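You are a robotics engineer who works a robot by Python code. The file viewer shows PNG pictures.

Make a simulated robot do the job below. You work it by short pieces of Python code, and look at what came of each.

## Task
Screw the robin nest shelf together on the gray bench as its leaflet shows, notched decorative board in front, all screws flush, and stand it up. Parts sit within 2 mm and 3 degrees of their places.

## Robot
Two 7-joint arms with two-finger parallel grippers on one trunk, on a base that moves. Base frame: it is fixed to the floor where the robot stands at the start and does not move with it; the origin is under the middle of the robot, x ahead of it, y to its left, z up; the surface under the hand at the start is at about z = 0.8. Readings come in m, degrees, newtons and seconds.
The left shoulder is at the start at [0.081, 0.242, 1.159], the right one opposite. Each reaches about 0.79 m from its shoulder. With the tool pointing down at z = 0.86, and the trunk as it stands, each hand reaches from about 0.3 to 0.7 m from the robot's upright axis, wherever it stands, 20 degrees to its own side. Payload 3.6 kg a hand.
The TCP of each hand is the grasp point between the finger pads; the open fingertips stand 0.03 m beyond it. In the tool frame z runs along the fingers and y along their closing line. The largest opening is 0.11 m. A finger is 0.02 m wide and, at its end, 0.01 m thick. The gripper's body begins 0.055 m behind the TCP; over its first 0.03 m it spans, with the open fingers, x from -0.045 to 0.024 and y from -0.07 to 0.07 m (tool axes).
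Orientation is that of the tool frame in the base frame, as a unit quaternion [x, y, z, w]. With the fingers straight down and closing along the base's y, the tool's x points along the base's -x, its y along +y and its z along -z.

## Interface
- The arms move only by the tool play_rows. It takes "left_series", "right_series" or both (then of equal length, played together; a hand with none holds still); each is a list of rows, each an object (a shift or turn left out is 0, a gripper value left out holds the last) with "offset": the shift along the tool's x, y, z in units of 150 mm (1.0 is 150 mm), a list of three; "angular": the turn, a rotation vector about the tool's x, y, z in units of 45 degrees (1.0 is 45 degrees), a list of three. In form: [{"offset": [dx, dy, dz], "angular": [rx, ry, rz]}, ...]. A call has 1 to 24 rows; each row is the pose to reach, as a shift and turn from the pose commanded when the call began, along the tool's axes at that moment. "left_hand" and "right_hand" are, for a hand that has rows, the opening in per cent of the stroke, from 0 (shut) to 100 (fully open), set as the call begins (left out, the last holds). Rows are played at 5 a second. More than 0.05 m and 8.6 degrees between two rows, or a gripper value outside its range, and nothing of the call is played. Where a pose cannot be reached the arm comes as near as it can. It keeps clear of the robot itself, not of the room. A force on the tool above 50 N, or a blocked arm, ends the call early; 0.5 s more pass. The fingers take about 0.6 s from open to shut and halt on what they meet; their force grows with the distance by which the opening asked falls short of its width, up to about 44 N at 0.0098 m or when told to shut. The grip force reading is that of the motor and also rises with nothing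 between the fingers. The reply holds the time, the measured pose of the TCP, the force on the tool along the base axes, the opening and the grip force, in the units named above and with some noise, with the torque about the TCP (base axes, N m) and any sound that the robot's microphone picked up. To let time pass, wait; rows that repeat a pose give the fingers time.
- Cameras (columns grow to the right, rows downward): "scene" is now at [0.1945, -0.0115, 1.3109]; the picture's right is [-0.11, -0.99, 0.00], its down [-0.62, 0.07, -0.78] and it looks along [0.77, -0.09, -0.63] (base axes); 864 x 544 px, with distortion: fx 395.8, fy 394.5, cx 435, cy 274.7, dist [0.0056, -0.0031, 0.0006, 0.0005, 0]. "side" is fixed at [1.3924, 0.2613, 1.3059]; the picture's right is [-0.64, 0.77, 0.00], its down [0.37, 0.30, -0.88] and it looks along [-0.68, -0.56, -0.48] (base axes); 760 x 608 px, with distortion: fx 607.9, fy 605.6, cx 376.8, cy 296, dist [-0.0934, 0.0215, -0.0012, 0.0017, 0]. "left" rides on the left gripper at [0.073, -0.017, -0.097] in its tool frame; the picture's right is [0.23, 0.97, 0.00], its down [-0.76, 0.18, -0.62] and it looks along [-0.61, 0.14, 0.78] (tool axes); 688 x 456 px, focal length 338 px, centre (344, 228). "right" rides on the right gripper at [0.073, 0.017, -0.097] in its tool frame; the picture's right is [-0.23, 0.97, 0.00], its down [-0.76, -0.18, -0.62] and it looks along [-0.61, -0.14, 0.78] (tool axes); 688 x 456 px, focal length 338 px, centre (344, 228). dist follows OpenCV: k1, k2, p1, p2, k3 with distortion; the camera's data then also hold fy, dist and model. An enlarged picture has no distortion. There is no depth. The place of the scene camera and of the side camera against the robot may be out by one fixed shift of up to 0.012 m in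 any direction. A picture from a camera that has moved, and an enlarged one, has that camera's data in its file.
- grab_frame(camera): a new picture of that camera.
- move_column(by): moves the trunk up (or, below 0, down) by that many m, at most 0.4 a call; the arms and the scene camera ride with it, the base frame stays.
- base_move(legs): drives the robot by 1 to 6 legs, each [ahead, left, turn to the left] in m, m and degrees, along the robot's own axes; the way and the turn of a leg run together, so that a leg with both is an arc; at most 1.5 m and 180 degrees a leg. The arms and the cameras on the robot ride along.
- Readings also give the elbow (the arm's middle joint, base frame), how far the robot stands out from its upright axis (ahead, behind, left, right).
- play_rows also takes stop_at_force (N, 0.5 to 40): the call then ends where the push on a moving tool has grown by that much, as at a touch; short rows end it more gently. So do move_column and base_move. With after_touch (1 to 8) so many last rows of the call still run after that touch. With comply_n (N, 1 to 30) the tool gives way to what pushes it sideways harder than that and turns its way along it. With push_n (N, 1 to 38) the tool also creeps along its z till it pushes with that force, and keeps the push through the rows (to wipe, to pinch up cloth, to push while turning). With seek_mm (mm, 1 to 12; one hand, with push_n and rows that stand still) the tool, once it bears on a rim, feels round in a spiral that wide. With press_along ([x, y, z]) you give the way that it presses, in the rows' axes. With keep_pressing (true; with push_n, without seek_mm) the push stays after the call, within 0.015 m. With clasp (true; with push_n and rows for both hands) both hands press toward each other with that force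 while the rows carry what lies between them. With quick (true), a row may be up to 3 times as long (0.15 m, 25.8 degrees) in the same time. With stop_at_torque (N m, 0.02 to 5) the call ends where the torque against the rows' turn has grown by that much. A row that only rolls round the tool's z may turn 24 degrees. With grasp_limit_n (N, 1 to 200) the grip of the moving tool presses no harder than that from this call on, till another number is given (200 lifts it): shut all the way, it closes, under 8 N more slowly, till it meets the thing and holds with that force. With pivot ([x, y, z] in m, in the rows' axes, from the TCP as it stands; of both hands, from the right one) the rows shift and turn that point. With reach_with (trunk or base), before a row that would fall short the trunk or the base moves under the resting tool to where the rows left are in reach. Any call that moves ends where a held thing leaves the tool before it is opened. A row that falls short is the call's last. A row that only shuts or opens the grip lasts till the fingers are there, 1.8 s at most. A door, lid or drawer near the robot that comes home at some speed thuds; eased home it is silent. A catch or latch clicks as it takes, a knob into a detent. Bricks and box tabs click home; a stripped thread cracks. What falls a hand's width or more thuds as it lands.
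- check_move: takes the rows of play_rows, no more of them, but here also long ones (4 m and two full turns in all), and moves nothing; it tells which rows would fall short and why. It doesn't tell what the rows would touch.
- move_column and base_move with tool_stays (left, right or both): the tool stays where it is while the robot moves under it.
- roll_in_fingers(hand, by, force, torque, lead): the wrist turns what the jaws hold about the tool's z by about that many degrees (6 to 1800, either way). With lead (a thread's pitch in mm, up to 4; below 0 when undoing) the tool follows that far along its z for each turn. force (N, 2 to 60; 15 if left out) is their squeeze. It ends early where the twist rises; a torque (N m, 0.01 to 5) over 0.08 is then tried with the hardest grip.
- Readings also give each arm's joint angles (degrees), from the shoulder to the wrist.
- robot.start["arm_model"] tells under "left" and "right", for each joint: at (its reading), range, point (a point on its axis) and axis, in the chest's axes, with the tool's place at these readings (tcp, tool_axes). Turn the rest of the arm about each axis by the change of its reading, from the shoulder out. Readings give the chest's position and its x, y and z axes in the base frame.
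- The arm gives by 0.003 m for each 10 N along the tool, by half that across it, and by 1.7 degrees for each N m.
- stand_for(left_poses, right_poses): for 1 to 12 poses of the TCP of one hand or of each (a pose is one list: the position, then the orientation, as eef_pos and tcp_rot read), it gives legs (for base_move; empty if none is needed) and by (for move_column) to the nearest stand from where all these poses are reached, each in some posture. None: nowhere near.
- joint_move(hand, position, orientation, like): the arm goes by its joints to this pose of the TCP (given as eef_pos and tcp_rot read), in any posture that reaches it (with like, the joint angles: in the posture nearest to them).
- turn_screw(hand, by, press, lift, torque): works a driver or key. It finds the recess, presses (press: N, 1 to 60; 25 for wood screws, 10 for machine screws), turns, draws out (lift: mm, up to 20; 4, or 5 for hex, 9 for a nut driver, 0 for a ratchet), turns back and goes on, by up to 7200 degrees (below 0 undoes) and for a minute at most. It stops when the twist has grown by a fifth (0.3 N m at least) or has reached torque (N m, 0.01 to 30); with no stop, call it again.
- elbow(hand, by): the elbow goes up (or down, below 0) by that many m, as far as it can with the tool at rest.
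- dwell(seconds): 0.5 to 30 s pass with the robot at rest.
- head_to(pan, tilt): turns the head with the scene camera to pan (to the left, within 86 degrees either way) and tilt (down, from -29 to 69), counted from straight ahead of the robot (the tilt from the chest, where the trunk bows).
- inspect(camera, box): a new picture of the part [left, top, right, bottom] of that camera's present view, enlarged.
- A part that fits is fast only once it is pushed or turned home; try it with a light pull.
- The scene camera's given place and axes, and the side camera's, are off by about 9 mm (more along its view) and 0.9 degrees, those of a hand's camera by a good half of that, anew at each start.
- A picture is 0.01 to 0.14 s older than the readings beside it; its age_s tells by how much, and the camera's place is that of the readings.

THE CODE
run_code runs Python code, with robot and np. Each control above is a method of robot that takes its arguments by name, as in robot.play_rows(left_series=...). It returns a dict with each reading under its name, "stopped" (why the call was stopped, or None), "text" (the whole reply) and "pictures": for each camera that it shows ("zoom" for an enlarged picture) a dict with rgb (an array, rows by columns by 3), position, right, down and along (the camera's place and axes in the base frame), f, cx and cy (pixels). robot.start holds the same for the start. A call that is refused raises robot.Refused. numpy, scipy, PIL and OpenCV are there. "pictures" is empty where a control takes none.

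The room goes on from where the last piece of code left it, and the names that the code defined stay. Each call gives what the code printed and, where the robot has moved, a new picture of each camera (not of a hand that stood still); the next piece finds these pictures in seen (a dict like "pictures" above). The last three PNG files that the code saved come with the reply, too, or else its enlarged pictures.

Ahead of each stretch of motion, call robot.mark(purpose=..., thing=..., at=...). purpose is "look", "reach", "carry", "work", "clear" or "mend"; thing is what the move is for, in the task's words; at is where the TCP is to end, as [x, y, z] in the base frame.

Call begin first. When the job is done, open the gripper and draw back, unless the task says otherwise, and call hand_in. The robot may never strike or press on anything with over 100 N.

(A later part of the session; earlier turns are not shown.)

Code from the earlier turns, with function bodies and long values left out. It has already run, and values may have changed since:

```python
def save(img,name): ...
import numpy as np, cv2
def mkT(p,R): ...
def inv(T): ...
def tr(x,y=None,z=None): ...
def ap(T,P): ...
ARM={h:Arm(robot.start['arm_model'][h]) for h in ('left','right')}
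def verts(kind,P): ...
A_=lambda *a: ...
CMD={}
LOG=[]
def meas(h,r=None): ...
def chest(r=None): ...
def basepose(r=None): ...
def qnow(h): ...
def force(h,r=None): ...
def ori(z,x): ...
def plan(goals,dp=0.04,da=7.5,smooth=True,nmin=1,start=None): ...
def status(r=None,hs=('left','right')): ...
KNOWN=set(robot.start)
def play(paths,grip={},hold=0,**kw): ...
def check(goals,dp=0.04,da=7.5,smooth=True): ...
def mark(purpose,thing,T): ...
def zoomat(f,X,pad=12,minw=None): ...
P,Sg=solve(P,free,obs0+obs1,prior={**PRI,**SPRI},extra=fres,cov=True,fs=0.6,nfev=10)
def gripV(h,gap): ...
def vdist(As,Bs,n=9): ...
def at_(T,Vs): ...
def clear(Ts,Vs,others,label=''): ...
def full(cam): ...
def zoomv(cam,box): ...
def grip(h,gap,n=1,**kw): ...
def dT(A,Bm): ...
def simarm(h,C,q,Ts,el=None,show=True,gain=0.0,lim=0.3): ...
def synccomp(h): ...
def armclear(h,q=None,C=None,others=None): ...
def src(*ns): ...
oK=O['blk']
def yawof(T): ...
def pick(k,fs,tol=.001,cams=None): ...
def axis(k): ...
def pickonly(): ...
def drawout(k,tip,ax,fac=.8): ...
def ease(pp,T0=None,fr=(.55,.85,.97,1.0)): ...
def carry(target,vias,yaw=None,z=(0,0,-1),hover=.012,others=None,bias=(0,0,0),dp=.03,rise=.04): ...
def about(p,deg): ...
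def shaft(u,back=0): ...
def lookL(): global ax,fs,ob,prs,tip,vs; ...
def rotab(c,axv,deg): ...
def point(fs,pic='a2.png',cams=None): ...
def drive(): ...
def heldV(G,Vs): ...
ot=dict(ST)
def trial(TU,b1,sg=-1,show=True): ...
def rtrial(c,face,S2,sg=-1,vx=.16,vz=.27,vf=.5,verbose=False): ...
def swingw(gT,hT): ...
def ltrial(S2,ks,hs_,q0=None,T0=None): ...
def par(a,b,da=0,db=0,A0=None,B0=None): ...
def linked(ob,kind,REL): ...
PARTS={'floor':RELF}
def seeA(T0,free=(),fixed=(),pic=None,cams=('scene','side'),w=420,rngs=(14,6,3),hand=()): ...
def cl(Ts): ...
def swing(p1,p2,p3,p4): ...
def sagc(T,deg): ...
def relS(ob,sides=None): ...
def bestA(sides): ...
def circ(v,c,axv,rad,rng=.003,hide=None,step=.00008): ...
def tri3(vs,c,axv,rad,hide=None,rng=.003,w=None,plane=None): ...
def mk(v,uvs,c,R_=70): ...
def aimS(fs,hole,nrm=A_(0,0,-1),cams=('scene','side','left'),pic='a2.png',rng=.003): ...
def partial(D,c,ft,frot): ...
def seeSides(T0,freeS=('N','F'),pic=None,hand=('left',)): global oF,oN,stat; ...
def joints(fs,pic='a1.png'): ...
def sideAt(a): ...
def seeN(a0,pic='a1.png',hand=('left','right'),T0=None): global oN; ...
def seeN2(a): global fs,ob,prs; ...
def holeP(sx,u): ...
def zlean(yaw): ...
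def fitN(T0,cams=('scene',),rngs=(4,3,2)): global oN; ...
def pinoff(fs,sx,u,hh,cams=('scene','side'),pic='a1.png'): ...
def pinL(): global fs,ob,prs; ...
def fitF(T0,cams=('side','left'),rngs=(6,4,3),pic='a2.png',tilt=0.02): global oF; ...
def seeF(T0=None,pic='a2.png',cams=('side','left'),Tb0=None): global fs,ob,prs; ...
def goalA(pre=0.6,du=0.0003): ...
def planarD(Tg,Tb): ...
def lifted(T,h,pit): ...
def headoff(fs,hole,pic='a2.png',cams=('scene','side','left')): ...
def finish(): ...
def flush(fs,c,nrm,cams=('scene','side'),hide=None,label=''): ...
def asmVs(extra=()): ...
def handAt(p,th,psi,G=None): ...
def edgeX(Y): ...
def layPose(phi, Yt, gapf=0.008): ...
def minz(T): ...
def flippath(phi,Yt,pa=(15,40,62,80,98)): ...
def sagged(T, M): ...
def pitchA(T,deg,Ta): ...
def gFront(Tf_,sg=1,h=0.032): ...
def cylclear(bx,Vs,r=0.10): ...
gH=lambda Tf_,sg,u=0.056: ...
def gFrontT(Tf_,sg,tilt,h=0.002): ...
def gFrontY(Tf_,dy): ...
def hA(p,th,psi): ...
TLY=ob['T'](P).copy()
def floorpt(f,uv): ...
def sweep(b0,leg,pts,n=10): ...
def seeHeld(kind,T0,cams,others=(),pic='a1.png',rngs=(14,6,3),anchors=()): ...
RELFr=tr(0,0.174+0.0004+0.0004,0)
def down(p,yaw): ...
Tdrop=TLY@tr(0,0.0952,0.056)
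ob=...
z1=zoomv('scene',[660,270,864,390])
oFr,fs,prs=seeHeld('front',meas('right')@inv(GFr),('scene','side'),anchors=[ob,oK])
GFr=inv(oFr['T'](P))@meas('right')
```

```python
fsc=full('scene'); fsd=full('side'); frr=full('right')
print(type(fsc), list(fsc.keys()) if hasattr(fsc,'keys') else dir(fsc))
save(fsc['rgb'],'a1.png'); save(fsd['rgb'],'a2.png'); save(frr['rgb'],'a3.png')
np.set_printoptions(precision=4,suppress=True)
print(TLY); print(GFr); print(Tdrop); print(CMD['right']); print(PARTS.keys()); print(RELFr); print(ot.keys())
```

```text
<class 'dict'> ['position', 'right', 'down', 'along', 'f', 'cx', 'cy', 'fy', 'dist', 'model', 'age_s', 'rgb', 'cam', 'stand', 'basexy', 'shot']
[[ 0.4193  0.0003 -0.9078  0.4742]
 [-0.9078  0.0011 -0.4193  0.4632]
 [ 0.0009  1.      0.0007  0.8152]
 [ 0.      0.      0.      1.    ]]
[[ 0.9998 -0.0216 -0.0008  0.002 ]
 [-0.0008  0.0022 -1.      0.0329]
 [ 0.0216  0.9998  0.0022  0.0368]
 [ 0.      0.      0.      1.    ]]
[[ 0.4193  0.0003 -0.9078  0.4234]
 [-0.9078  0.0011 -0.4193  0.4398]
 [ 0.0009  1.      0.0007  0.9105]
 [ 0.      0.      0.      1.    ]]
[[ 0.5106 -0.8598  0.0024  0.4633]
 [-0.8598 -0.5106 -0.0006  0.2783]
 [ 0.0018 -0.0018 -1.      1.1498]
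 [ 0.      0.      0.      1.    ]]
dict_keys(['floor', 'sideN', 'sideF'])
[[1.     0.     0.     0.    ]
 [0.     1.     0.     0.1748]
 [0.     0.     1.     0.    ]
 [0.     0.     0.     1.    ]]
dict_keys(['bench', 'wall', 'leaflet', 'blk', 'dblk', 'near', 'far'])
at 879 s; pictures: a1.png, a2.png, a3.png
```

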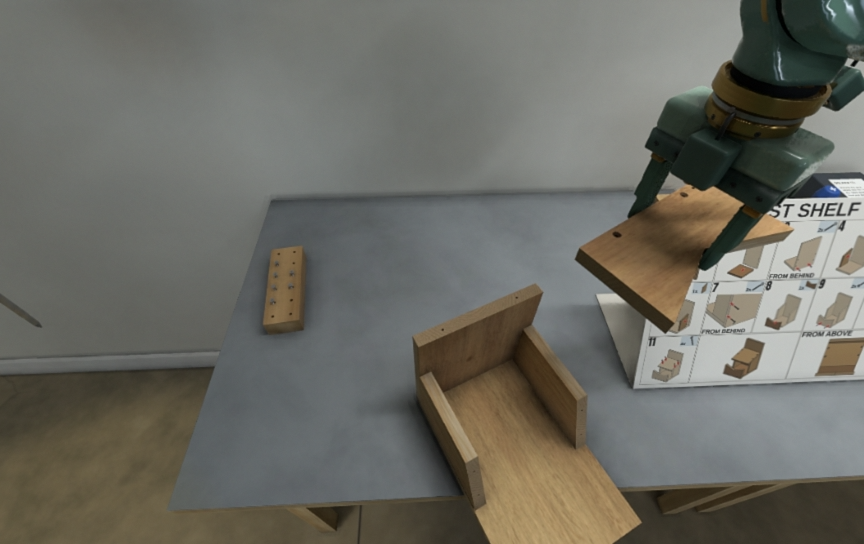

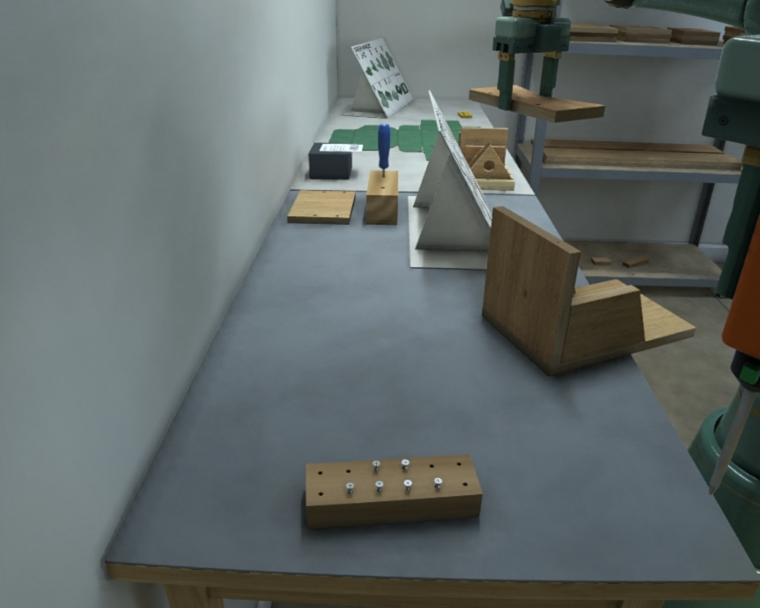

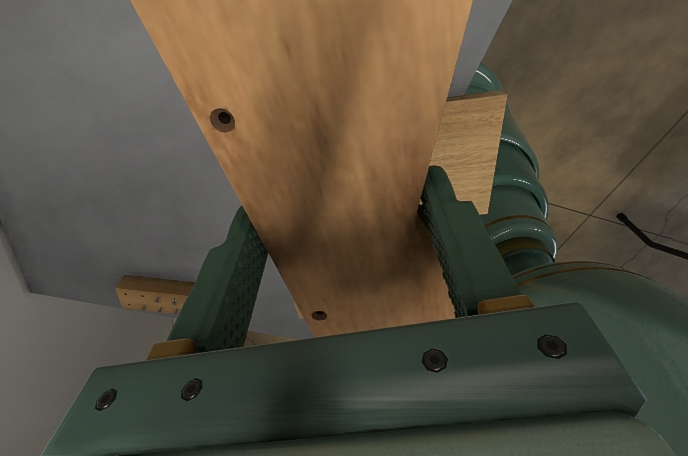

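```python
z=zoomv('scene',[620,250,864,400]); save(z['rgb'],'a1.png')
for n in ['seeA','fit','shoot','newobj','linked','objV','draw','zoomat','verts']:
    print('=====',n); src(n)
```

```text
===== seeA
seeA (T0, free=(), fixed=(), pic=None, cams=('scene', 'side'), w=420, rngs=(14, 6, 3), hand=()) | newobj 'back' T0 (2) =>ob, ob L1 PARTS .items (0) k R_ L0 for un2 =>k, R_ linked ob, k .rstrip 'NF' (1) R_ (3) app << END =>R_ =>k + =>parts | list stat (1) list fixed (1) + list free (1) + parts + =>allo list cams (1) list hand (1) + c bmap0 for =>c, c full c (1) map_add2 << END =>fs =>c L0 =>prs | fs for =>c, prs shoot c, allo allo, fs c [] (4) += =>prs << END | fit prs, ob 'key' [] L1 free o_ L0 for =>o_ o_ 'key' [] app << END =>o_ + pic, w rngs 4 ('pic', 'w', 'rngs', 'cols') (6) ; | ob, cams c bmap0 for =>c, c fs, c [] map_add2 << END =>c prs T3 RET    

===== fit
fit (pairs, keys, sig=None, rngs=(14, 6, 3), extra=None, pic='a1.png', cols=3, w=620, pts=(), prior={}) | sorted pairs v _ bset0 for un2 =>v, _ 'shot' v contains_op0 if_true << v 'shot' [] set_add2 << END =>_ =>v (1) =>ks, ks k bmap0 for =>k, k SPRI k [] map_add2 << END =>pr =>k | keys for =>k P k [] .copy (0) sig if_not_none len P k [] (1) 6 bool(==) if_false A_ 0.01 0.01 0.01 0.05 0.05 0.05 (6) >> np .full len P k [] (1) 0.02 (2) >> sig T2 pr, k []= << END | pr .update prior (1) ; | rngs for =>rng | gather pairs P rng (3) =>ob solve P ks, keys + ob pts, pr max 0.6 rng 4 / (2) True extra ('prior', 'fs', 'cov', 'extra') (8) un2 =>P =>Sg << | END | report P ob (2) ; | ks for =>k print ' ' k P k [] 1000 * .round 1 (1) '+-' Sg k [] 1000 * .round 1 (1) (5) ; << END | keys for =>k print ' ' k P k [] 1000 * .round 2 (1) '+-' Sg k [] 1000 * .round 2 (1) (5) ; << END | pic if_false save mosaic pairs v o_ L0 for un2 =>v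 =>o_ draw v o_ P (3) app << END =>o_ =>v cols, w (3) pic (2) ; | ob RET   

===== shoot
shoot (cam, targets, objs, f=None) | f copy1 if_true ; full cam (1) =>f L0 =>out | targets for =>tg | isinstance tg dict (2) if_false samp objV tg P (2) (1) >> np .array tg float (2) =>X inview f, X (2) =>m | m .sum (0) min 6 len X (1) (2) bool(>=) if_true << out .append zoomat f, X m [] 14 ('pad',) (3) objs T2 (1) ; << | END | out RET

===== newobj
newobj (kind, T0) | NOBJ 0 copy2 copy2 [] 1 += []= '%s_%d' kind NOBJ 0 [] T2 % =>key np .zeros 6 (1) P key []= ap T0 verts kind P (2) .mean 0 (1) (2) =>c | dict kind key T0 T0 c key T3 <c> make_function set_function_attribute8 ('kind', 'key', 'T0', 'T') (4) RET {tr c P key [] None 3 [:] + (1) ro rv P key [] 3 None [:] (1) (1) @ tr c unary_negative (1) @ T0 @ RET}

===== linked
linked (ob, kind, REL) | dict kind, ob 'key' [] ob, REL T2 <c> make_function set_function_attribute1 ('kind', 'key', 'T') (3) RET {ob 'T' [] P (1) REL @ RET}

===== objV
objV (o, P) ap o 'T' [] P (1) verts o 'kind' [] P (2) (2) RET

===== draw
draw (v, objs, P, obs=(), pts3=()) | v 'rgb' [] .copy (0) =>im camT v, P (2) =>Tc, objs o L0 for =>o objV o, P (2) app << END =>Vs =>o | enumerate objs (1) for un2 =>a, o | vis_edges v, o P enumerate Vs (1) b V L0 for un2 =>b, V b, a bool(!=) if_true << objs, b [] 'kind' [] 'bench' bool(!=) if_true << V app << END =>V =>b 9 ('step',) (5) for un7 =>k, i =>j, s =>X =>c1 =>c2 | pj v, Tc X (3) for =>p cv2 .circle im int round p 0 [] 16 * (1) (1) int round p 1 [] 16 * (1) (1) T2 16 (255, 0, 0) -1 cv2 .LINE_AA 4 (7) ; << END << | END << | END | len pts3 (1) if_false pj v, Tc pts3 (3) >> L0 for =>p | np .abs p (1) .max (0) 5000 bool(<) if_true << cv2 .drawMarker im int round p 0 [] (1) (1) int round p 1 [] (1) (1) T2 (0, 255, 255) cv2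 .MARKER_CROSS 9 1 (6) ; << | END | im RET  

===== zoomat
zoomat (f, X, pad=12, minw=None) | pj f camT f P (2) X (3) =>uv, f 'rgb' [] .shape None 2 [:] un2 =>h, w np .maximum uv .min 0 (1) pad - 0 (2) =>lo np .minimum uv .max 0 (1) pad + w, h L2 (2) =>hi | lo, hi + 2 / =>c np .maximum hi, lo - minw if_not_none np .array w, h L2 (1) 6.0 / >> minw, minw h * w / L2 (2) =>sz np .clip c, sz 2 / - 0 w, h L2 sz - (3) =>lo, lo sz + =>hi | zoomv f 'cam' [] lo 0 [] lo 1 [] hi 0 [] hi 1 [] L4 (2) RET

===== verts
verts (kind, P) | P T1 <c> make_function set_function_attribute8 =>g | g 't' (1) =>t, g 'W' (1) 2 / =>w | kind 'back' bool(==) if_false prism 0 w unary_negative T2 g 'H' (1) w unary_negative T2 g 'H' (1) w T2 0 w T2 L4 1 t unary_negative 0 (4) RET | kind 'floor' bool(==) if_false g 'Wfl' (1) 2 / =>w prism w unary_negative 0 T2 w 0 T2 w, g 'D' (1) T2 w unary_negative g 'D' (1) T2 L4 2 0 t (4) RET | kind 'side' bool(==) if_false prism (0, 0) g 'S' (1) 0 T2 g 'S' (1) g 'h2' (1) T2 0 g 'h1' (1) T2 L4 0 t unary_negative 2 / t 2 / (4) RET | kind 'front' bool(==) if_false g 'Wf' (1) 2 / =>w prism 0 w unary_negative T2 g 'Hf' (1) w unary_negative T2 g 'Hn' (1) 0 T2 g 'Hf' (1) w T2 0 w T2 L5 1 0 t (4) RET | kind 'roof' bool(==) if_false g 'Wr' (1) 2 / =>w prism w unary_negative 0 T2 w 0 T2 w, g 'Lr' (1) T2 w unary_negative g 'Lr' (1) T2 L4 2 0 t (4) RET | kind 'blk' bool(==) if_false P 'blkdim' [] un3 =>a, b =>c prism a unary_negative 2 / b unary_negative 2 / T2 a 2 / b unary_negative 2 / T2 a 2 / b 2 / T2 a unary_negative 2 / b 2 / T2 L4 2 0 c (4) RET | kind 'dblk' bool(==) if_false P 'dblkdim' [] un3 =>a, b =>c prism a unary_negative 2 / b unary_negative 2 / T2 a 2 / b unary_negative 2 / T2 a 2 / b 2 / T2 a unary_negative 2 / b 2 / T2 L4 2 0 c (4) RET | kind 'bench' bool(==) if_false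 P 'benchdim' [] un2 =>a, b prism 0 b unary_negative T2 a, b unary_negative T2 a 0 T2 (0, 0) L4 2 -0.003 0 (4) RET return_const0 {P k [] 0 [] RET}
at 879 s; pictures: a1.png
```

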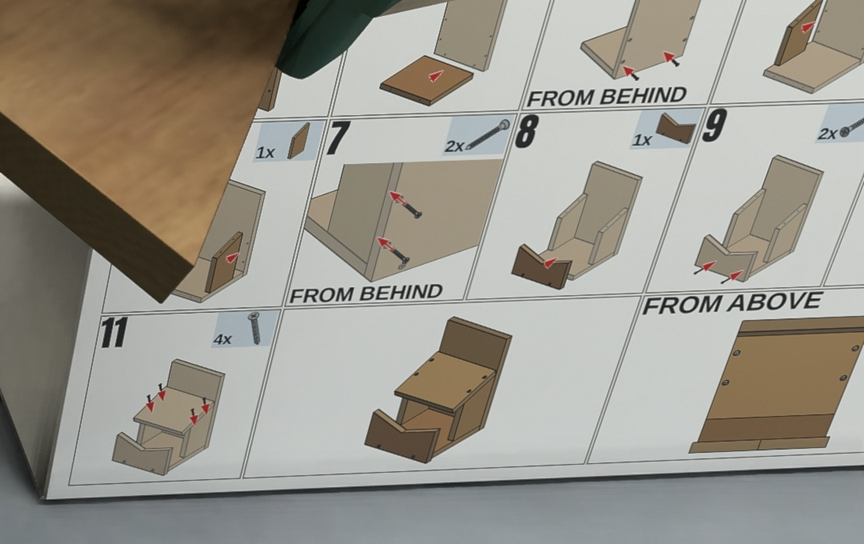

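```python
Tf0=meas('right')@inv(GFr)
oFr,fs,prs=seeHeld('front',Tf0,('scene','side','right'),pic='a1.png')
Tf=oFr['T'](P)
print(inv(Tf)@meas('right'))
ob,fs,prs=seeA(TLY,pic='a2.png',fixed=[oFr])
Tn=ob['T'](P); print(Tn); print(dT(TLY,Tn))
for n in ['ease','play','plan','go','sync','synccomp','armclear','flush','headoff']:
    print('=====',n); src(n)
```

```text
sc:242/0.50 si:249/0.30 ri:107/0.32
  shot164_scene [-0.7 -0.4  1.1 -1.7  2.8 -1.4] +- [0.5 0.4 0.3 1.  0.6 0.6]
  shot165_right [-0.6 -3.1 -7.8  3.2 -2.7 -2.4] +- [0.4 0.4 0.3 1.6 1.9 1.6]
  front_130 [-0.04 -0.05 -0.01 -0.42  0.43 -0.06] +- [0.1  0.41 0.07 0.39 0.44 0.56]
[[ 0.9998 -0.0215 -0.0009  0.002 ]
 [-0.0009  0.0016 -1.      0.0329]
 [ 0.0215  0.9998  0.0016  0.0368]
 [ 0.      0.      0.      1.    ]]
sc:262/0.59 sc:501/0.38 sc:461/0.45 sc:480/0.44 sc:472/0.52 si:246/0.29 si:623/0.20 si:653/0.20 si:420/0.52 si:637/0.34
  shot164_scene [-1.  -0.2  0.6 -0.6  3.  -0.9] +- [0.1 0.1 0.1 0.2 0.2 0.2]
  back_131 [-0.17 -0.46 -0.26  0.   -0.09 -0.01] +- [0.03 0.06 0.03 0.12 0.12 0.13]
[[ 0.4193  0.0002 -0.9079  0.474 ]
 [-0.9079  0.0011 -0.4193  0.4628]
 [ 0.0009  1.      0.0006  0.815 ]
 [ 0.      0.      0.      1.    ]]
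dp [0.17 0.46 0.25] mm, dr [-0.    0.01  0.  ] deg
===== ease
ease (pp, T0=None, fr=(0.55, 0.85, 0.97, 1.0)) | len pp (1) 1 bool(>) if_false pp -2 [] >> T0 =>a | list pp None -1 [:] (1) fr f L0 for =>f lerpT a, pp -1 [] f (3) app << END =>f + RET 

===== play
play (paths, grip={}, hold=0, **kw) | paths .items (0) h p bmap0 for un2 =>h, p h list p (1) p -1 [] L1 hold * + map_add2 << END =>paths =>h =>p len next iter paths .values (0) (1) (1) (1) =>n int np .ceil n 24 / (1) (1) =>k np .linspace 0 n, k 1 + (3) .round (0) .astype int (1) =>cuts | zip cuts, cuts 1 None [:] (2) for un2 =>a, b | paths .items (0) h p bmap0 for un2 =>h, p h '_series' + rows CMD h [] p, a b [:] (2) map_add2 << END =>args =>h =>p | a 0 bool(==) if_false args .update grip .items (0) h g bmap0 for un2 =>h, g h '_hand' + float g (1) map_add2 << END =>g =>h (1) ; | took robot .play_rows () bmap0 args dict_merge1 kw dict_merge1 (1) (1) =>r | paths .items (0) for un2 =>h, p p, b 1 - [] CMD h []= << END | r 'stopped' [] if_true 'push_n' kw contains_op0 if_true 'comply_n' kw contains_op0 if_true << | sync paths (0) ; | r 'stopped' [] if_true << ; | r RET | END | r RET   

===== plan
plan (goals, dp=0.04, da=7.5, smooth=True, nmin=1, start=None) | start copy1 if_true ; CMD =>start, goals .items (0) h w bmap0 for un2 =>h, w h dense start, h [] isinstance w list (2) if_false w >> w L1 dp, da smooth (5) map_add2 << END =>D =>h =>w | max int np .ceil max <c> make_function D .values (0) (0) (1) 1e-06 - (1) (1) nmin (2) =>n np .arange 1 n 1 + (2) n / =>f | n 4 bool(>=) if_false f =>f | D .items (0) h d bmap0 for un2 =>h, d h, d 0 [] f (1) map_add2 << END =>d =>h RET   {| return_generator ; .0 for =>d, d 1 [] yield_value0 ; << END return_const1 | (3) reraise1}

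===== go
go (goals, grip={}, dp=0.04, da=7.5, smooth=True, nmin=1, hold=0, **kw) play plan goals, dp da, smooth nmin (5) grip, hold T3 bmap0 kw dict_merge1 (1) RET

===== sync
sync (*hs) | hs copy1 if_true ; ('left', 'right') for =>h meas h (1) CMD h []= << END return_const0

===== synccomp
synccomp (h) | meas h (1) =>T, T :3 :3 T2 [] .T force h (1) @ =>F, T :3 :3 T2 [] .T moment h (1) @ =>M, T mkT F unary_negative A_ 0.00015 0.00015 0.0003 (3) * rv np .radians 1.7 (1) unary_negative M * (1) (2) @ CMD h []= return_const0

===== armclear
armclear (h, q=None, C=None, others=None) | ap C if_not_none chest (0) >> C ARM h [] .fk q if_not_none qnow h (1) >> q (1) 1 [] (2) =>Pp np .linspace 0 1 12 (3) None None bslice2 None T2 [] =>s np .r_ Pp 1 [] 0.4 0.6 s * + Pp 3 [] Pp 1 [] - * + Pp 3 [] s, Pp 5 [] Pp 3 [] - * + T2 [] =>X | others copy1 if_true ; statics (0) .items (0) k Bs bmap0 for un2 =>k, Bs k round min X T1 <c> make_function set_function_attribute8 Bs (0) (1) 0.05 - 1000 * (1) map_add2 << END =>Bs =>k RET  {| return_generator ; .0 for =>V sdist X V (2) .min (0) yield_value0 ; << END return_const0 | (3) reraise1}

===== flush
flush (fs, c, nrm, cams=('scene', 'side'), hide=None, label='') | cams k_ L0 for =>k_ inview fs, k_ [] np .array c L1 (1) (2) 0 [] if_true << zoomat fs, k_ [] np .array c L1 (1) 8 ('pad',) (3) app << END =>vs =>k_ | tri3 vs, c nrm RH hide 0.0012 ('hide', 'rng') (6) un4 =>H, q1 =>r1, u1 | H, c - =>d print label, q1 r1 'off' d 1000.0 * .round 2 (1) 'proud %.2f' d unary_negative nrm @ 1000.0 * % (6) ; | zip vs, u1 (2) v a L0 for un2 =>v, a mk v, a L1 c 45 (4) app << END =>a =>v RET  

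===== headoff
headoff (fs, hole, pic='a2.png', cams=('scene', 'side', 'left')) | bit fs None True cams c L0 for =>c, c 'left' bool(!=) if_true << c app << END =>c ('pic', 'quiet', 'cams') (4) un3 =>tip, ax =>vs | tip 0.0026 ax * - =>hc | 'left' cams contains_op0 if_false vs zoomat full 'left' (1) np .array hc, hole L2 (1) (2) L1 + =>vs | tri3 vs, hc ax RH 0.0034 0.003 ('hide', 'rng') (6) un4 =>H, q1 =>r1, u1 | print '  head' q1, r1 'vs hole' H, hole - 1000.0 * .round 2 (1) (5) ; | pic if_false save np .hstack zip vs, u1 (2) v a L0 for un2 =>v, a mk v, a L1 H, hole + 2 / 100 (4) app << END =>a =>v (1) pic (2) ; | H, ax T2 RET
at 879 s; pictures: a1.png, a2.png
```

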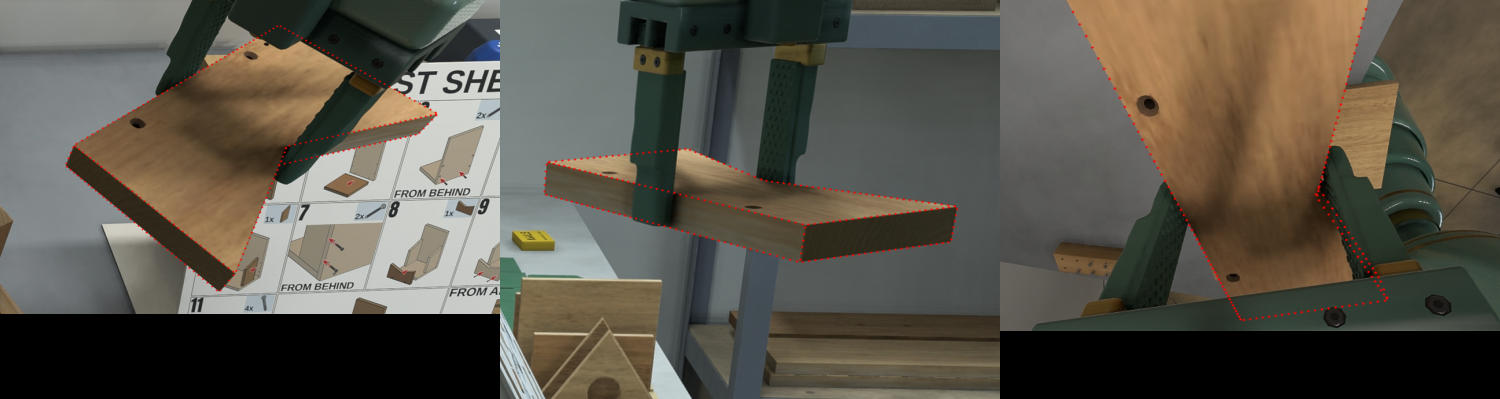

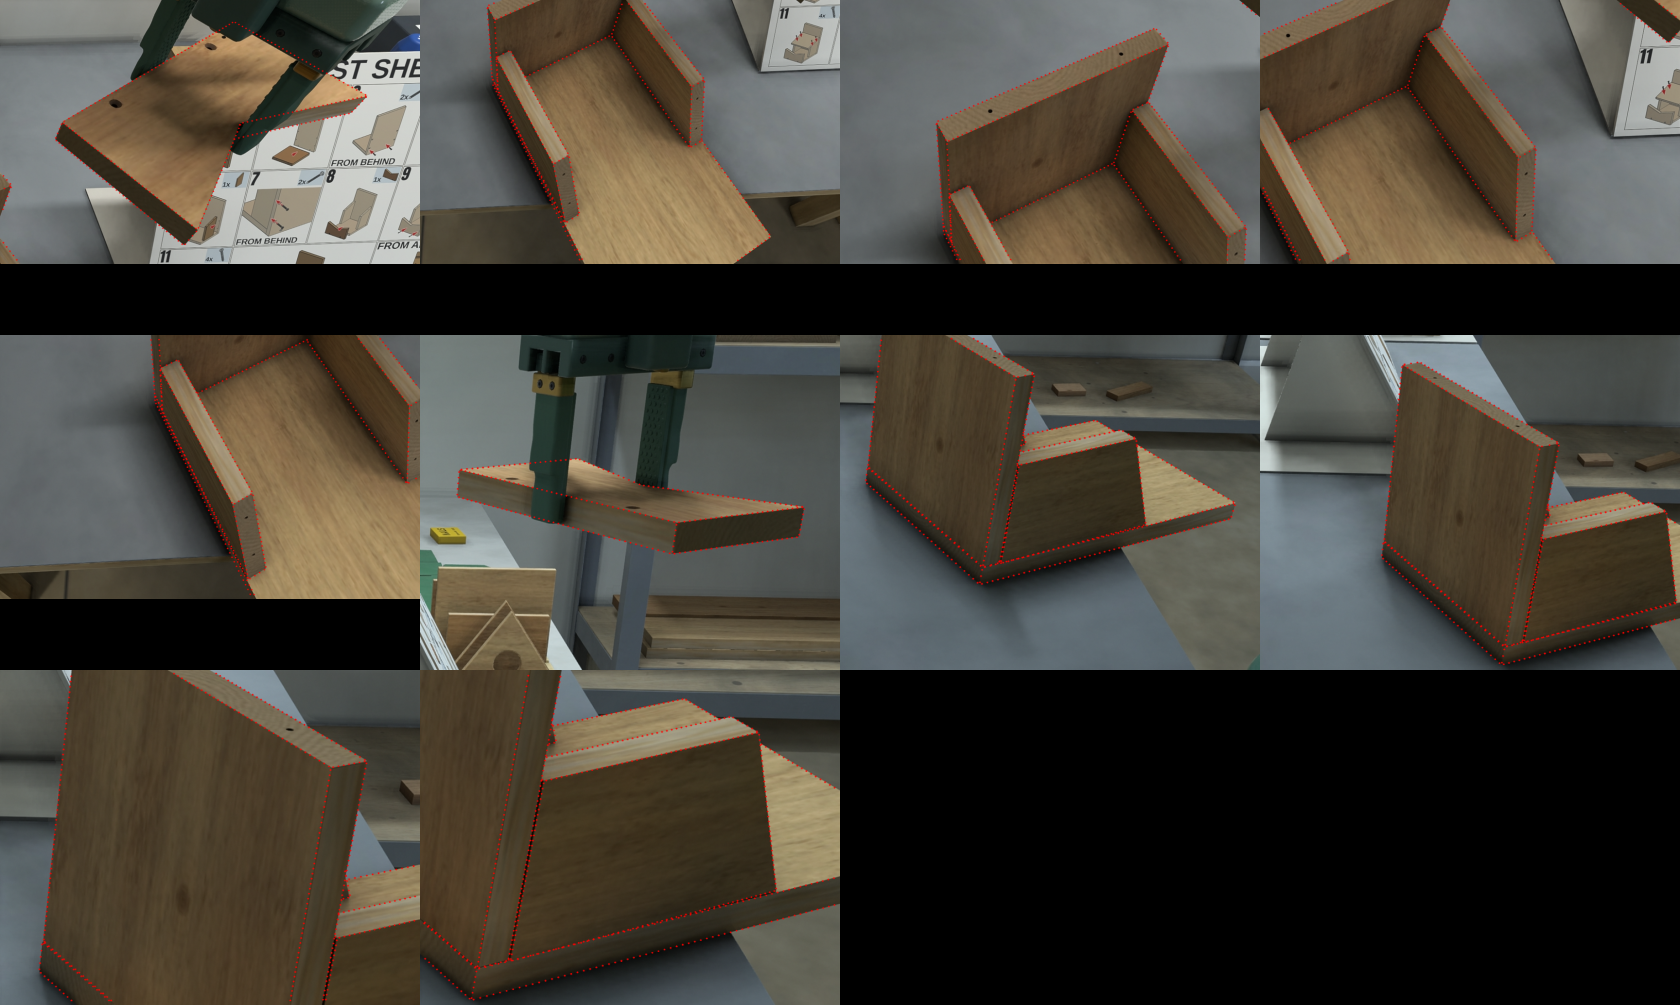

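```python
src('tri3'); src('mk'); src('finish'); src('drive'); src('pickonly'); src('drawout'); src('carry'); src('aimS'); src('point'); src('zlean')
```

```text
tri3 (vs, c, axv, rad, hide=None, rng=0.003, w=None, plane=None) | L0 =>A L0 =>b L0 =>qs L0 =>uvs | vs for =>v | circ v, c axv, rad rng, hide (6) un4 un2 =>a, oa un2 =>e =>oe =>q =>uv v 'cam' [] ('left', 'right') contains_op0 if_false 0.4 >> 1 =>ww | A, a ww * e ww * L2 += =>A, b oa ww * oe ww * L2 += =>b, qs .append '%s %.1f' v 'cam' [] None 2 [:] q T2 % (1) ; uvs .append uv (1) ; << | END | plane if_none A .append np .array axv (1) plane * (1) ; b .append 0 (1) ; | np .linalg .lstsq np .array A (1) np .array b (1) 0.02 ('rcond',) (3) 0 [] =>d | c d + qs np .array A (1) d @ b - 1000.0 * .round 2 (1) uvs T4 RET

mk (v, uvs, c, R_=70) | v 'rgb' [] .copy (0) =>im pj v camT v P (2) c None [] (3) 0 [] =>c 3 =>k | int np .clip c 0 [] R_ - 0 im .shape 1 [] 2 R_ * - (3) (1) int np .clip c 1 [] R_ 1.5 * - 0 im .shape 0 [] 3 R_ * - (3) (1) =>y0, x0 | cv2 .resize im, y0 y0 3 R_ * + bslice2 x0, x0 2 R_ * + bslice2 T2 [] None k, k cv2 .INTER_CUBIC ('fx', 'fy', 'interpolation') (5) =>im | uvs for =>U_ | U_ None None 2 bslice3 [] for =>p cv2 .circle im int p 0 [] x0 - 0.5 + k * (1) int p 1 [] y0 - 0.5 + k * (1) T2 1 (255, 0, 0) -1 (5) ; << END << | END | im RET

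finish () | LAST 'r' [] 'time_s' [] =>t0 yawof meas 'left' (1) (1) =>y0 | mark 'work' 'screw' CMD 'left' [] tr 0 0 0.02 (3) @ (3) ; | took robot .turn_screw 'left' 7200 25 4 ('hand', 'by', 'press', 'lift') (4) (1) =>r print 'took' r 'time_s' [] t0 - 'turned' yawof meas 'left' (1) (1) y0 - (4) ; status (0) ; sync 'left' (1) ; return_const0

drive () | mark 'work' 'screw' CMD 'left' [] tr 0 0 0.04 (3) @ (3) ; | LAST 'r' [] 'time_s' [] =>t0 | took robot .turn_screw 'left' 7200 25 15 ('hand', 'by', 'press', 'lift') (4) (1) =>r | print 'took' r 'time_s' [] t0 - (2) ; status (0) ; sync 'left' (1) ; return_const0

pickonly () | LAST 'r' [] 'time_s' [] =>t0 yawof meas 'left' (1) (1) =>y0 | mark 'work' 'screw' up CMD 'left' [] 0.015 (2) (3) ; | took robot .turn_screw 'left' 90 6 20 ('hand', 'by', 'press', 'lift') (4) (1) =>r sync 'left' (1) ; | print 'took %.1f s, turned %.1f' r 'time_s' [] t0 - yawof meas 'left' (1) (1) y0 - T2 % (1) ; status 'left' L1 ('hs',) (1) ; return_const0

drawout (k, tip, ax, fac=0.8) | axis k (1) tip 0.028 ax * + - L0 (1, 1, 0) ext * fac * =>e print 'centre by' e 1000.0 * .round 2 (1) (2) ; | CMD 'left' [] =>L0 | enumerate L0 (0.001, 0.003, 0.006, 0.009, 0.012, 0.016, 0.022, 0.03) ext (1) i h_ L0 for un2 =>i, h_ tr e min 1 i 1 + 2 / (2) * (1) up L0, h_ (2) @ app << END =>pp =>i =>h_ | mark 'carry' 'screw' pp -1 [] (3) ; play 'left' pp bmap1 (1) ; return_const0 

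carry (target, vias, yaw=None, z=(0, 0, -1), hover=0.012, others=None, bias=(0, 0, 0), dp=0.03, rise=0.04) | CMD 'left' [] =>L0, yaw if_not_none yawof L0 (1) >> yaw =>yaw yawof L0 (1) =>y0 np .array z float (2) =>z | tipT np .array target (1) np .array bias (1) + SL hover + z * - yaw, z (3) =>g | len vias (1) =>n | up L0, rise (2) L1 enumerate vias (1) i p L0 for un2 =>i, p tipT p, y0 yaw, y0 - i 1 + * n / + z, i 1 + * A_ 0 0 -1 (3) n, i - 1 - * + (3) app << END =>p =>i + g L1 + =>w | plan 'left' w bmap1 dp ('dp',) (2) 'left' [] =>pl lerpT L0 pl 0 [] 0.4 (3) L1 ease pl (1) + =>pl | others if_false clear pl SCR others 'screw' (4) ; clear pl gripV 'left' 0.042 (2) DRV + others (3) ; | pl RET 

aimS (fs, hole, nrm=array([ 0.,  0., -1.]), cams=('scene', 'side', 'left'), pic='a2.png', rng=0.003) | meas 'left' (1) =>TL bit fs None True cams c L0 for =>c, c fs contains_op0 if_true << c app << END =>c ('pic', 'quiet', 'cams') (4) un3 =>tip, ax =>vs 0.6 ax * 0.4 TL :3 2 T2 [] 0.015 TL :3 0 T2 [] * + * + =>ax, ax np .linalg .norm ax (1) /= =>ax | tip 0.0026 ax * - =>hc | 'left' cams contains_op0 if_false vs zoomat full 'left' (1) np .array hc, hole L2 (1) (2) L1 + =>vs | tri3 vs, hc ax RH 0.0034 rng ('hide', 'rng') (6) un4 =>H, q1 =>r1, u1 tri3 vs, hole nrm RC 0.002 0.5 ('rng', 'plane') (6) un4 =>O_ =>q2 =>r2 =>u2 | H SL 0.0026 + ax * + =>pt | print '  head' q1, r1 'vs shaft' H, hc - 1000.0 * .round 2 (1) '\n  hole' q2 r2 'vs model' O_ hole - 1000.0 * .round 2 (1) (10) ; | pic if_false save np .hstack zip vs, u1 u2 (3) v a b L0 for un3 =>v =>a =>b mk v a b L2 H O_ + 2 / 100 (4) app << END =>b =>a =>v (1) pic (2) ; | pt O_ H, ax T4 RET  

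point (fs, pic='a2.png', cams=None) | bit fs None cams True ('pic', 'cams', 'quiet') (4) un3 =>tip, ax =>vs | meas 'left' (1) =>TL 0.6 ax * 0.4 TL :3 2 T2 [] * + =>ax L0 =>qs | vs for =>v | cyloff v, tip 0.018 ax * + tip 0.031 ax * + 0.0017 0.002 (5) un3 =>o_, nr =>q, qs .append '%s %.2f q%.1f' v 'cam' [] o_ 1000.0 * q T3 % (1) ; << | END | print '  screw' qs (2) ; | tip SL ax * + =>pt | pic if_false save mosaic vs v L0 for =>v draw v L0 P np .array tip, pt L2 (1) ('pts3',) (4) app << END =>v len vs (1) 700 (3) pic (2) ; | pt, tip ax, vs T4 RET 

zlean (yaw) | A_ 0 0 -1 (3) 0.014 hd yaw (1) * - =>z, z np .linalg .norm z (1) / RET
at 879 s; pictures: none, as the robot has not moved
```

```python
TLY=Tn.copy()
PIL_={}
ims=[]
for sx in (1,-1):
    c=ap(TLY,A_(sx*0.055,0.1748,0.0087))
    vs=[zoomat(fs[k],np.array([c]),8) for k in ('scene','side')]
    H,q,r,uv=tri3(vs,c,A_(0,0,-1),0.0015,rng=0.002,plane=1.0)
    print(sx,q,r,'asm',ap(inv(TLY),H)*1000)
    PIL_[sx]=H
    ims+=[mk(v,[a],c,45) for v,a in zip(vs,uv)]
save(np.hstack(ims),'a1.png')
GFr=inv(Tf)@meas('right')
Tdrop=TLY@tr(0,0.0952,0.056)
Hd=Tdrop@GFr
R0=CMD['right']
print(dT(R0,meas('right')))
FV=verts('front',P)
ASM=[ap(TLY,verts('back',P))]+[ap(TLY@R_,verts(k.rstrip('NF'),P)) for k,R_ in PARTS.items()]
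oth={'back':[ASM[0]],'floor':[ASM[1]],'sides':ASM[2:],'leaf':ot['leaflet']}
via=Tdrop@tr(0,0.13,0.03)@GFr
w=[via,Tdrop@tr(0,0.04,0.004)@GFr,Tdrop@tr(0,0.006,0)@GFr]
pl=ease(plan({'right':w},dp=0.03)['right'])
print(len(pl)); 
q1,_=simarm('right',chest(),qnow('right'),pl)
clear(pl,[ap(inv(GFr),FV)],oth,'board'); clear(pl,gripV('right',0.071),oth,'grip')
print([ (T[:3,3]*1000).round().tolist() for T in pl])
# regrip
gh=gH(Tdrop,1,0.056)
def pit(T,deg,c): return rotab(c,TLY[:3,0],deg)@T
print(Hd[:3,:3]); print(gh)
```

```text
1 ['sc 3.5', 'si 2.5'] [-0.1  -0.1   0.09 -0.24  0.29] asm [ 54.5561 174.5105   8.6938]
-1 ['sc 3.7', 'si 2.8'] [-0.05 -0.14  0.11 -0.19  0.26] asm [-55.2932 174.5437   8.8475]
dp [ 1.96 -0.25 -2.5 ] mm, dr [-0.04 -0.25 -0.35] deg
14
R err 0.000 end [78, 23, -99, 109, 100, -97, -5] min [78, 23, -99, 108, 100, -115, -23] max [101, 41, -88, 123, 135, -97, 4] elbow [0.31 0.15 1.2 ] wrist [0.39 0.42 1.14]
clear board 14 {'back': '101@13', 'floor': '39@13', 'sides': '6@13', 'leaf': '88@0'}
clear grip 14 {'back': '104@13', 'floor': '21@13', 'sides': '62@13', 'leaf': '158@0'}
[[443.0, 300.0, 1148.0], [424.0, 321.0, 1143.0], [406.0, 343.0, 1135.0], [390.0, 364.0, 1125.0], [376.0, 385.0, 1110.0], [366.0, 402.0, 1089.0], [365.0, 412.0, 1062.0], [373.0, 416.0, 1034.0], [382.0, 419.0, 1007.0], [388.0, 421.0, 978.0], [389.0, 422.0, 962.0], [390.0, 422.0, 954.0], [391.0, 422.0, 950.0], [391.0, 422.0, 949.0]]
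[[ 0.3996 -0.9167 -0.002 ]
 [-0.9167 -0.3996 -0.0009]
 [ 0.      0.0022 -1.    ]]
[[ 0.4193 -0.0002  0.9079  0.3724]
 [-0.9079 -0.0011  0.4193  0.4159]
 [ 0.0009 -1.     -0.0006  0.9189]
 [ 0.      0.      0.      1.    ]]
at 879 s; pictures: a1.png
```

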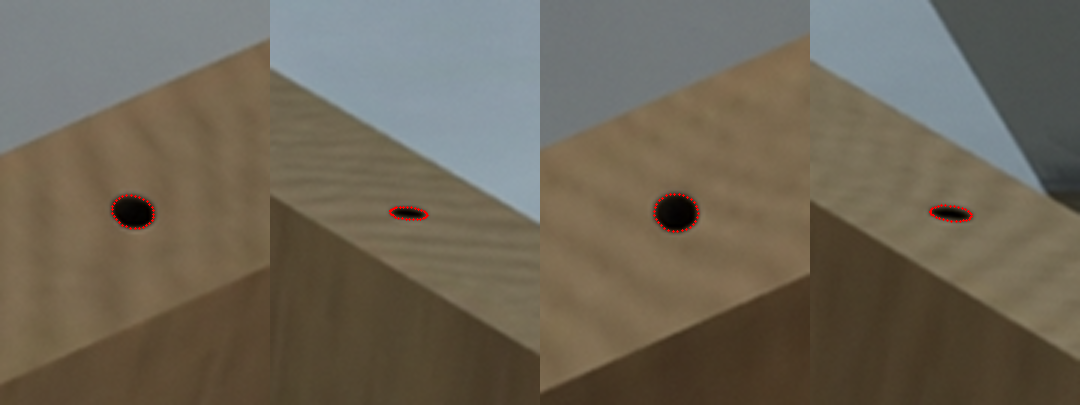

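```python
def halves():
    w=P['Wf'][0]/2; Hf=P['Hf'][0]; Hn=P['Hn'][0]; t=P['t'][0]
    out=[]
    for s in (1,-1):
        out.append(np.array([[x,y,u] for (x,u) in ((0,0),(s*w,0),(s*w,Hf),(0,Hn)) for y in (0,t)]))
    return out
FH=halves()
def hF(Tf_,y,u,pit_):
    a=np.radians(pit_)
    z=-np.cos(a)*Tf_[:3,1]-np.sin(a)*Tf_[:3,2]
    return mkT(ap(Tf_,A_(0,y,u))-0.03*z,ori(z,Tf_[:3,0]))
print(dT(hF(Tdrop,0.0086,0.026,90),gh), dT(hF(Tdrop,0.003,0.037,0),Hd))
def swing(Tf_,start):
    w=[hF(Tf_,0.022,0.039,7),hF(Tf_,0.029,0.060,35),hF(Tf_,0.019,0.066,64),hF(Tf_,0.0086,0.052,86),hF(Tf_,0.0086,0.026,90)]
    return ease(plan({'right':w},dp=0.02,da=7.5,start={'right':start})['right'],fr=(0.6,0.9,1.0))
p2=swing(Tdrop,Hd)
oth2=dict(oth); oth2['front']=[ap(Tdrop,V) for V in FH]
print(len(p2)); q2,out=simarm('right',chest(),q1,p2)
clear(p2,gripV('right',0.084),oth2,'grip')
print([round(vdist(at_(T,gripV('right',0.084)),oth2['front'])*1000) for T in p2])
TF=TLY@tr(-0.0004,0.1746,0)
Gh=inv(Tdrop)@gh
p3=ease(plan({'right':[Tdrop@tr(0,0.045,-0.003)@Gh,Tdrop@tr(0,0.092,-0.018)@Gh,TF@tr(0,0.012,0.004)@Gh,TF@tr(0,0.004,0)@Gh]},dp=0.02,start={'right':gh})['right'])
q3,out=simarm('right',chest(),q2,p3)
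clear(p3,[ap(inv(Gh),V) for V in FH],oth,'board'); clear(p3,gripV('right',0.017),oth,'grip')
print(armclear('right',q2,None,oth2))
print(cylclear(basepose(),at_(gh,gripV('right',0.08))))
print(check({'right':[via,Hd,hF(Tdrop,0.029,0.06,35),gh,TF@Gh]}))
```

```text
dp [-0.  0.  0.] mm, dr [-0.  0.  0.] deg dp [-1.05  1.75  0.06] mm, dr [-0.01 -0.1   1.23] deg
15
R err 0.000 end [36, 40, -103, 108, -61, -70, 48] min [36, 26, -107, 108, -61, -95, -2] max [78, 49, -98, 139, 93, -68, 48] elbow [0.15 0.09 1.06] wrist [0.2  0.34 0.92]
clear grip 15 {'back': '44@14', 'floor': '22@0', 'sides': '36@14', 'leaf': '155@14', 'front': '9@0'}
[9, 12, 18, 22, 23, 22, 22, 23, 25, 28, 31, 33, 33, 28, 26]
R err 0.000 end [45, 39, -97, 119, -44, -65, 32] min [37, 39, -103, 113, -59, -69, 31] max [45, 45, -97, 125, -44, -65, 45] elbow [0.18 0.09 1.08] wrist [0.25 0.36 1.  ]
clear board 10 {'back': '115@0', 'floor': '4@9', 'sides': '20@0', 'leaf': '151@0'}
clear grip 10 {'back': '64@0', 'floor': '9@9', 'sides': '41@0', 'leaf': '163@0'}
{'back': 55, 'floor': 235, 'sides': 121, 'leaf': 246, 'front': 27}
0.09326591115857086
check(23 rows): every row is in reach
{'stopped': None, 'text': 'every row is in reach', 'every row is in reach': '', 'pictures': {}}
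at 879 s; pictures: scene, side
```

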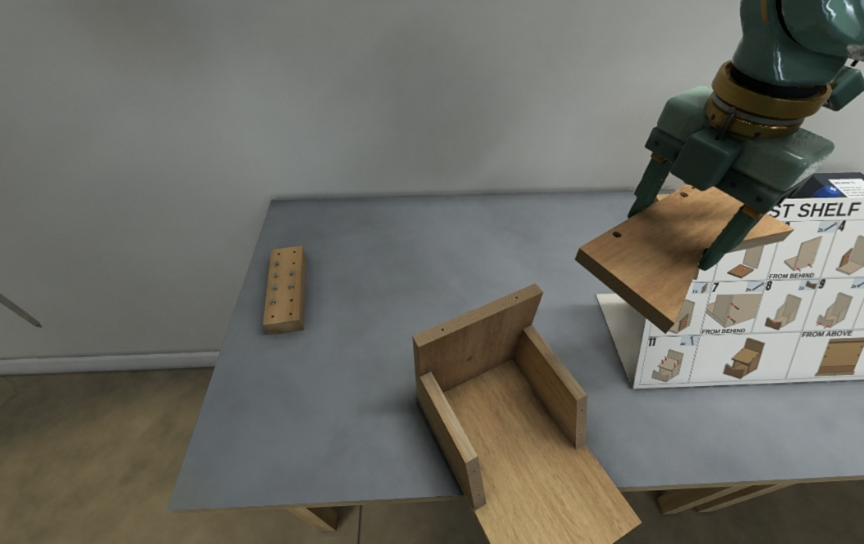

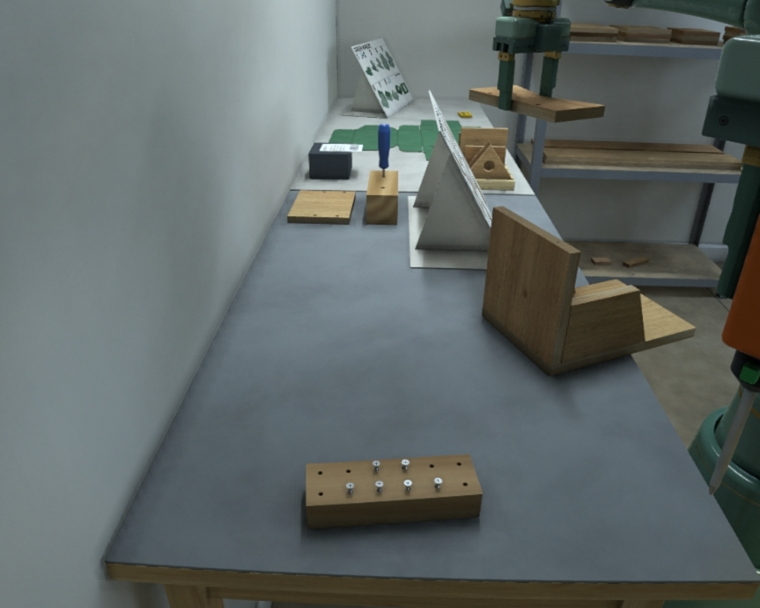

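```python
q2,out=simarm('right',chest(),q1,p2)
for o in out: print(o[0].round().astype(int).tolist())
print(ARM['right'].rng)
am=robot.start['arm_model']['right']; print(am)
```

```text
R err 0.000 end [36, 40, -103, 108, -61, -70, 48] min [36, 26, -107, 108, -61, -95, -2] max [78, 49, -98, 139, 93, -68, 48] elbow [0.15 0.09 1.06] wrist [0.2  0.34 0.92]
[78, 26, -98, 116, 93, -95, -2]
[75, 30, -99, 123, 82, -93, 1]
[72, 34, -99, 129, 70, -92, 4]
[68, 38, -100, 134, 57, -90, 6]
[64, 41, -101, 137, 43, -88, 7]
[59, 44, -103, 139, 28, -84, 8]
[54, 46, -105, 138, 11, -79, 10]
[49, 48, -106, 135, -6, -74, 14]
[45, 49, -107, 131, -22, -70, 20]
[41, 48, -106, 126, -37, -68, 28]
[37, 46, -106, 119, -50, -68, 37]
[36, 43, -105, 112, -59, -70, 46]
[36, 41, -104, 110, -60, -70, 47]
[36, 40, -103, 109, -61, -70, 48]
[36, 40, -103, 108, -61, -70, 48]
[[ -66.  170.]
 [ -23.  147.]
 [-147.  147.]
 [   2.  144.]
 [-164.  164.]
 [-164.  164.]
 [-172.  172.]]
{'at': [110.68, 47.96, -88.79, 117.29, -118.24, 116.53, -149.1], 'range': [[-66.0, 170.0], [-23.0, 147.0], [-147.0, 147.0], [2.0, 144.0], [-164.0, 164.0], [-164.0, 164.0], [-172.0, 172.0]], 'point': [[0.0193, -0.1737, 0.0002], [0.0193, -0.2417, 0.0002], [0.0779, -0.3112, 0.0223], [0.2347, -0.4539, 0.0823], [0.29, -0.378, 0.1053], [0.3533, -0.1948, 0.1332], [0.3627, -0.1948, 0.079]], 'axis': [[0.0, -1.0, 0.0], [0.3537, 0.0, -0.9354], [0.6264, -0.7427, 0.2368], [-0.3682, -0.0141, 0.9296], [0.3234, 0.9355, 0.1423], [-0.3524, 0.743, -0.569], [0.1714, 0.0, -0.9852]], 'slides': [False, False, False, False, False, False, False], 'tcp': [0.3859, -0.1948, -0.054], 'tool_axes': [[-0.9852, 0.0, -0.1714], [0.0, 1.0, 0.0], [0.1714, 0.0, -0.9852]]}
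at 879 s; pictures: none, as the robot has not moved
```

```python
synccomp('right')
pl=ease(plan({'right':w},dp=0.03)['right'])
mark('carry','notched front board',Hd)
r=play({'right':pl})
status(hs=['right'])
Tf0=meas('right')@inv(GFr)
print((inv(TLY)@Tf0)[:3,3]*1000)
r=play({'right':[Tdrop@tr(0,0.003,0)@GFr,Tdrop@tr(0,0.0005,0)@GFr,Tdrop@tr(0,-0.001,0)@GFr,Tdrop@tr(0,-0.0025,0)@GFr]},stop_at_force=1.5)
print(r['stopped']); status(hs=['right'])
Tf0=meas('right')@inv(GFr)
print((inv(TLY)@Tf0)[:3,3]*1000)
```

```text
R p=[0.3921 0.4229 0.9483] z=[-0.006 -0.001 -1.   ] x=[ 0.396 -0.918 -0.001] F=[ 0.2 -0.1 -1.7] M=[ 0.02 -0.03 -0.03] gap=0.0712 gf=44.3 q=[78, 23, -99, 108, 100, -97, -4] err=[ 1.4  0.8 -0.9] mm 0.33 deg
[  0.0047 100.1761  54.5148]
STOPPED: stopped in row 4 (right hand): the force on the tool changed by as much as was asked; the commanded pose now lies on the row's line, as far along as the tool got
  > stopped in row 4 (right hand): the force on the tool changed by as much as was asked; the commanded pose now lies on the row's line, as far along as the tool got
stopped in row 4 (right hand): the force on the tool changed by as much as was asked; the commanded pose now lies on the row's line, as far along as the tool got
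 R p=[0.391  0.4224 0.9445] z=[-0.006 -0.001 -1.   ] x=[ 0.396 -0.918 -0.001] F=[ 0.1  0.2 -1.3] M=[-0.02 -0.02  0.01] gap=0.0712 gf=44.0 q=[77, 22, -99, 108, 100, -97, -5] err=[0. 0. 0.] mm 0.00 deg
[ 0.0679 96.3752 55.7188]
at 884 s; pictures: scene, right, side
```

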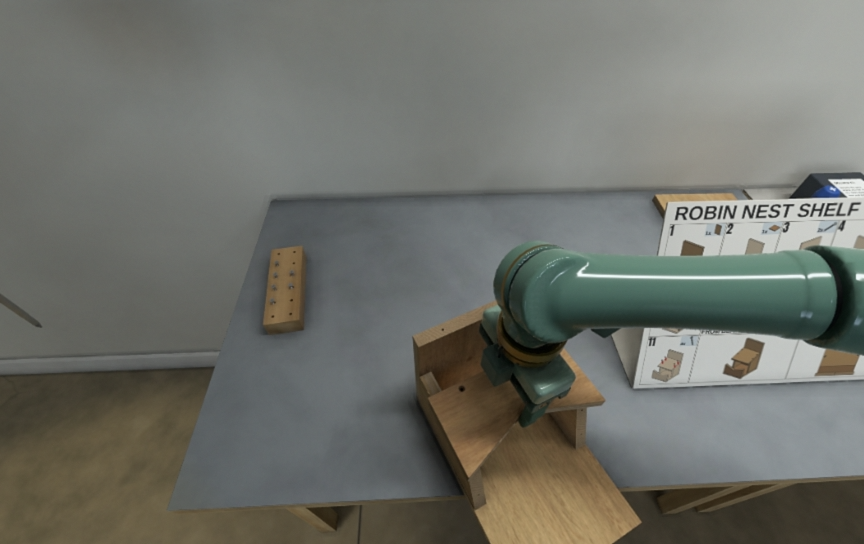

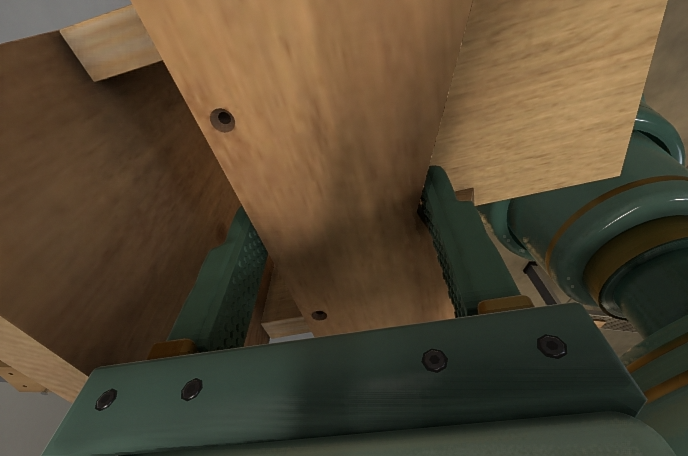

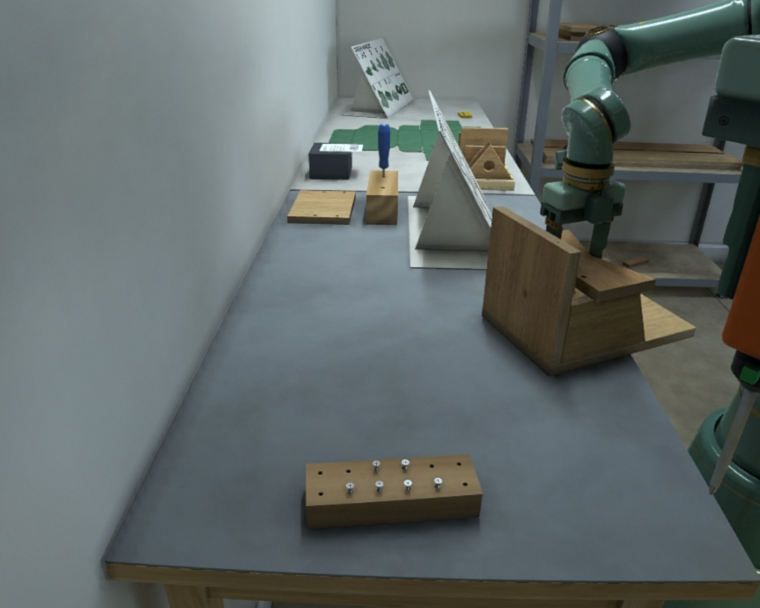

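```python
mark('clear','notched front board',CMD['right'])
grip('right',0.084)
mark('reach','notched front board',gh)
p2=swing(Tdrop,CMD['right'])
r=play({'right':p2})
status(hs=['right'])
oFr,fs,prs=seeHeld('front',Tdrop,('scene','side','right'),pic='a1.png',others=[ob]+[linked(ob,k.rstrip('NF'),R_) for k,R_ in PARTS.items()])
Tf=oFr['T'](P); print(inv(TLY)@Tf); print(inv(Tf)@meas('right'))
```

```text
> left_mean force: [0.13, -0.04, -3.04]
  > right_mean force: [-0.35, -0.12, -0.46]
 R p=[0.3727 0.4164 0.9185] z=[ 0.907  0.421 -0.002] x=[ 0.421 -0.907  0.006] F=[ 0.1 -0.5  0.1] M=[-0.04  0.05  0.  ] gap=0.0842 gf=0.1 q=[38, 40, -105, 108, -60, -71, 48] err=[ 0.3  0.5 -0.4] mm 0.31 deg
sc:566/0.32 si:477/0.27 ri:281/0.29
  shot166_scene [-1.5 -1.7  0.8 -3.2  3.5 -1.5] +- [0.3 0.3 0.2 0.6 0.6 0.3]
  shot167_right [ 0.9 -0.6 -1.9  1.  -1.5 -2. ] +- [0.1 0.1 0.1 0.6 0.6 0.6]
  front_132 [ 0.29  0.47  0.4   0.04  0.36 -4.2 ] +- [0.04 0.06 0.03 0.32 0.69 0.45]
[[ 1.      0.0002 -0.0042 -0.0001]
 [-0.0002  1.      0.0003  0.0956]
 [ 0.0042 -0.0003  1.      0.0555]
 [ 0.      0.      0.      1.    ]]
[[ 1.      0.0049 -0.0066 -0.    ]
 [ 0.0048 -1.     -0.0008  0.0078]
 [-0.0066  0.0007 -1.      0.056 ]
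 [ 0.      0.      0.      1.    ]]
at 888 s; pictures: scene, right, side, a1.png
```

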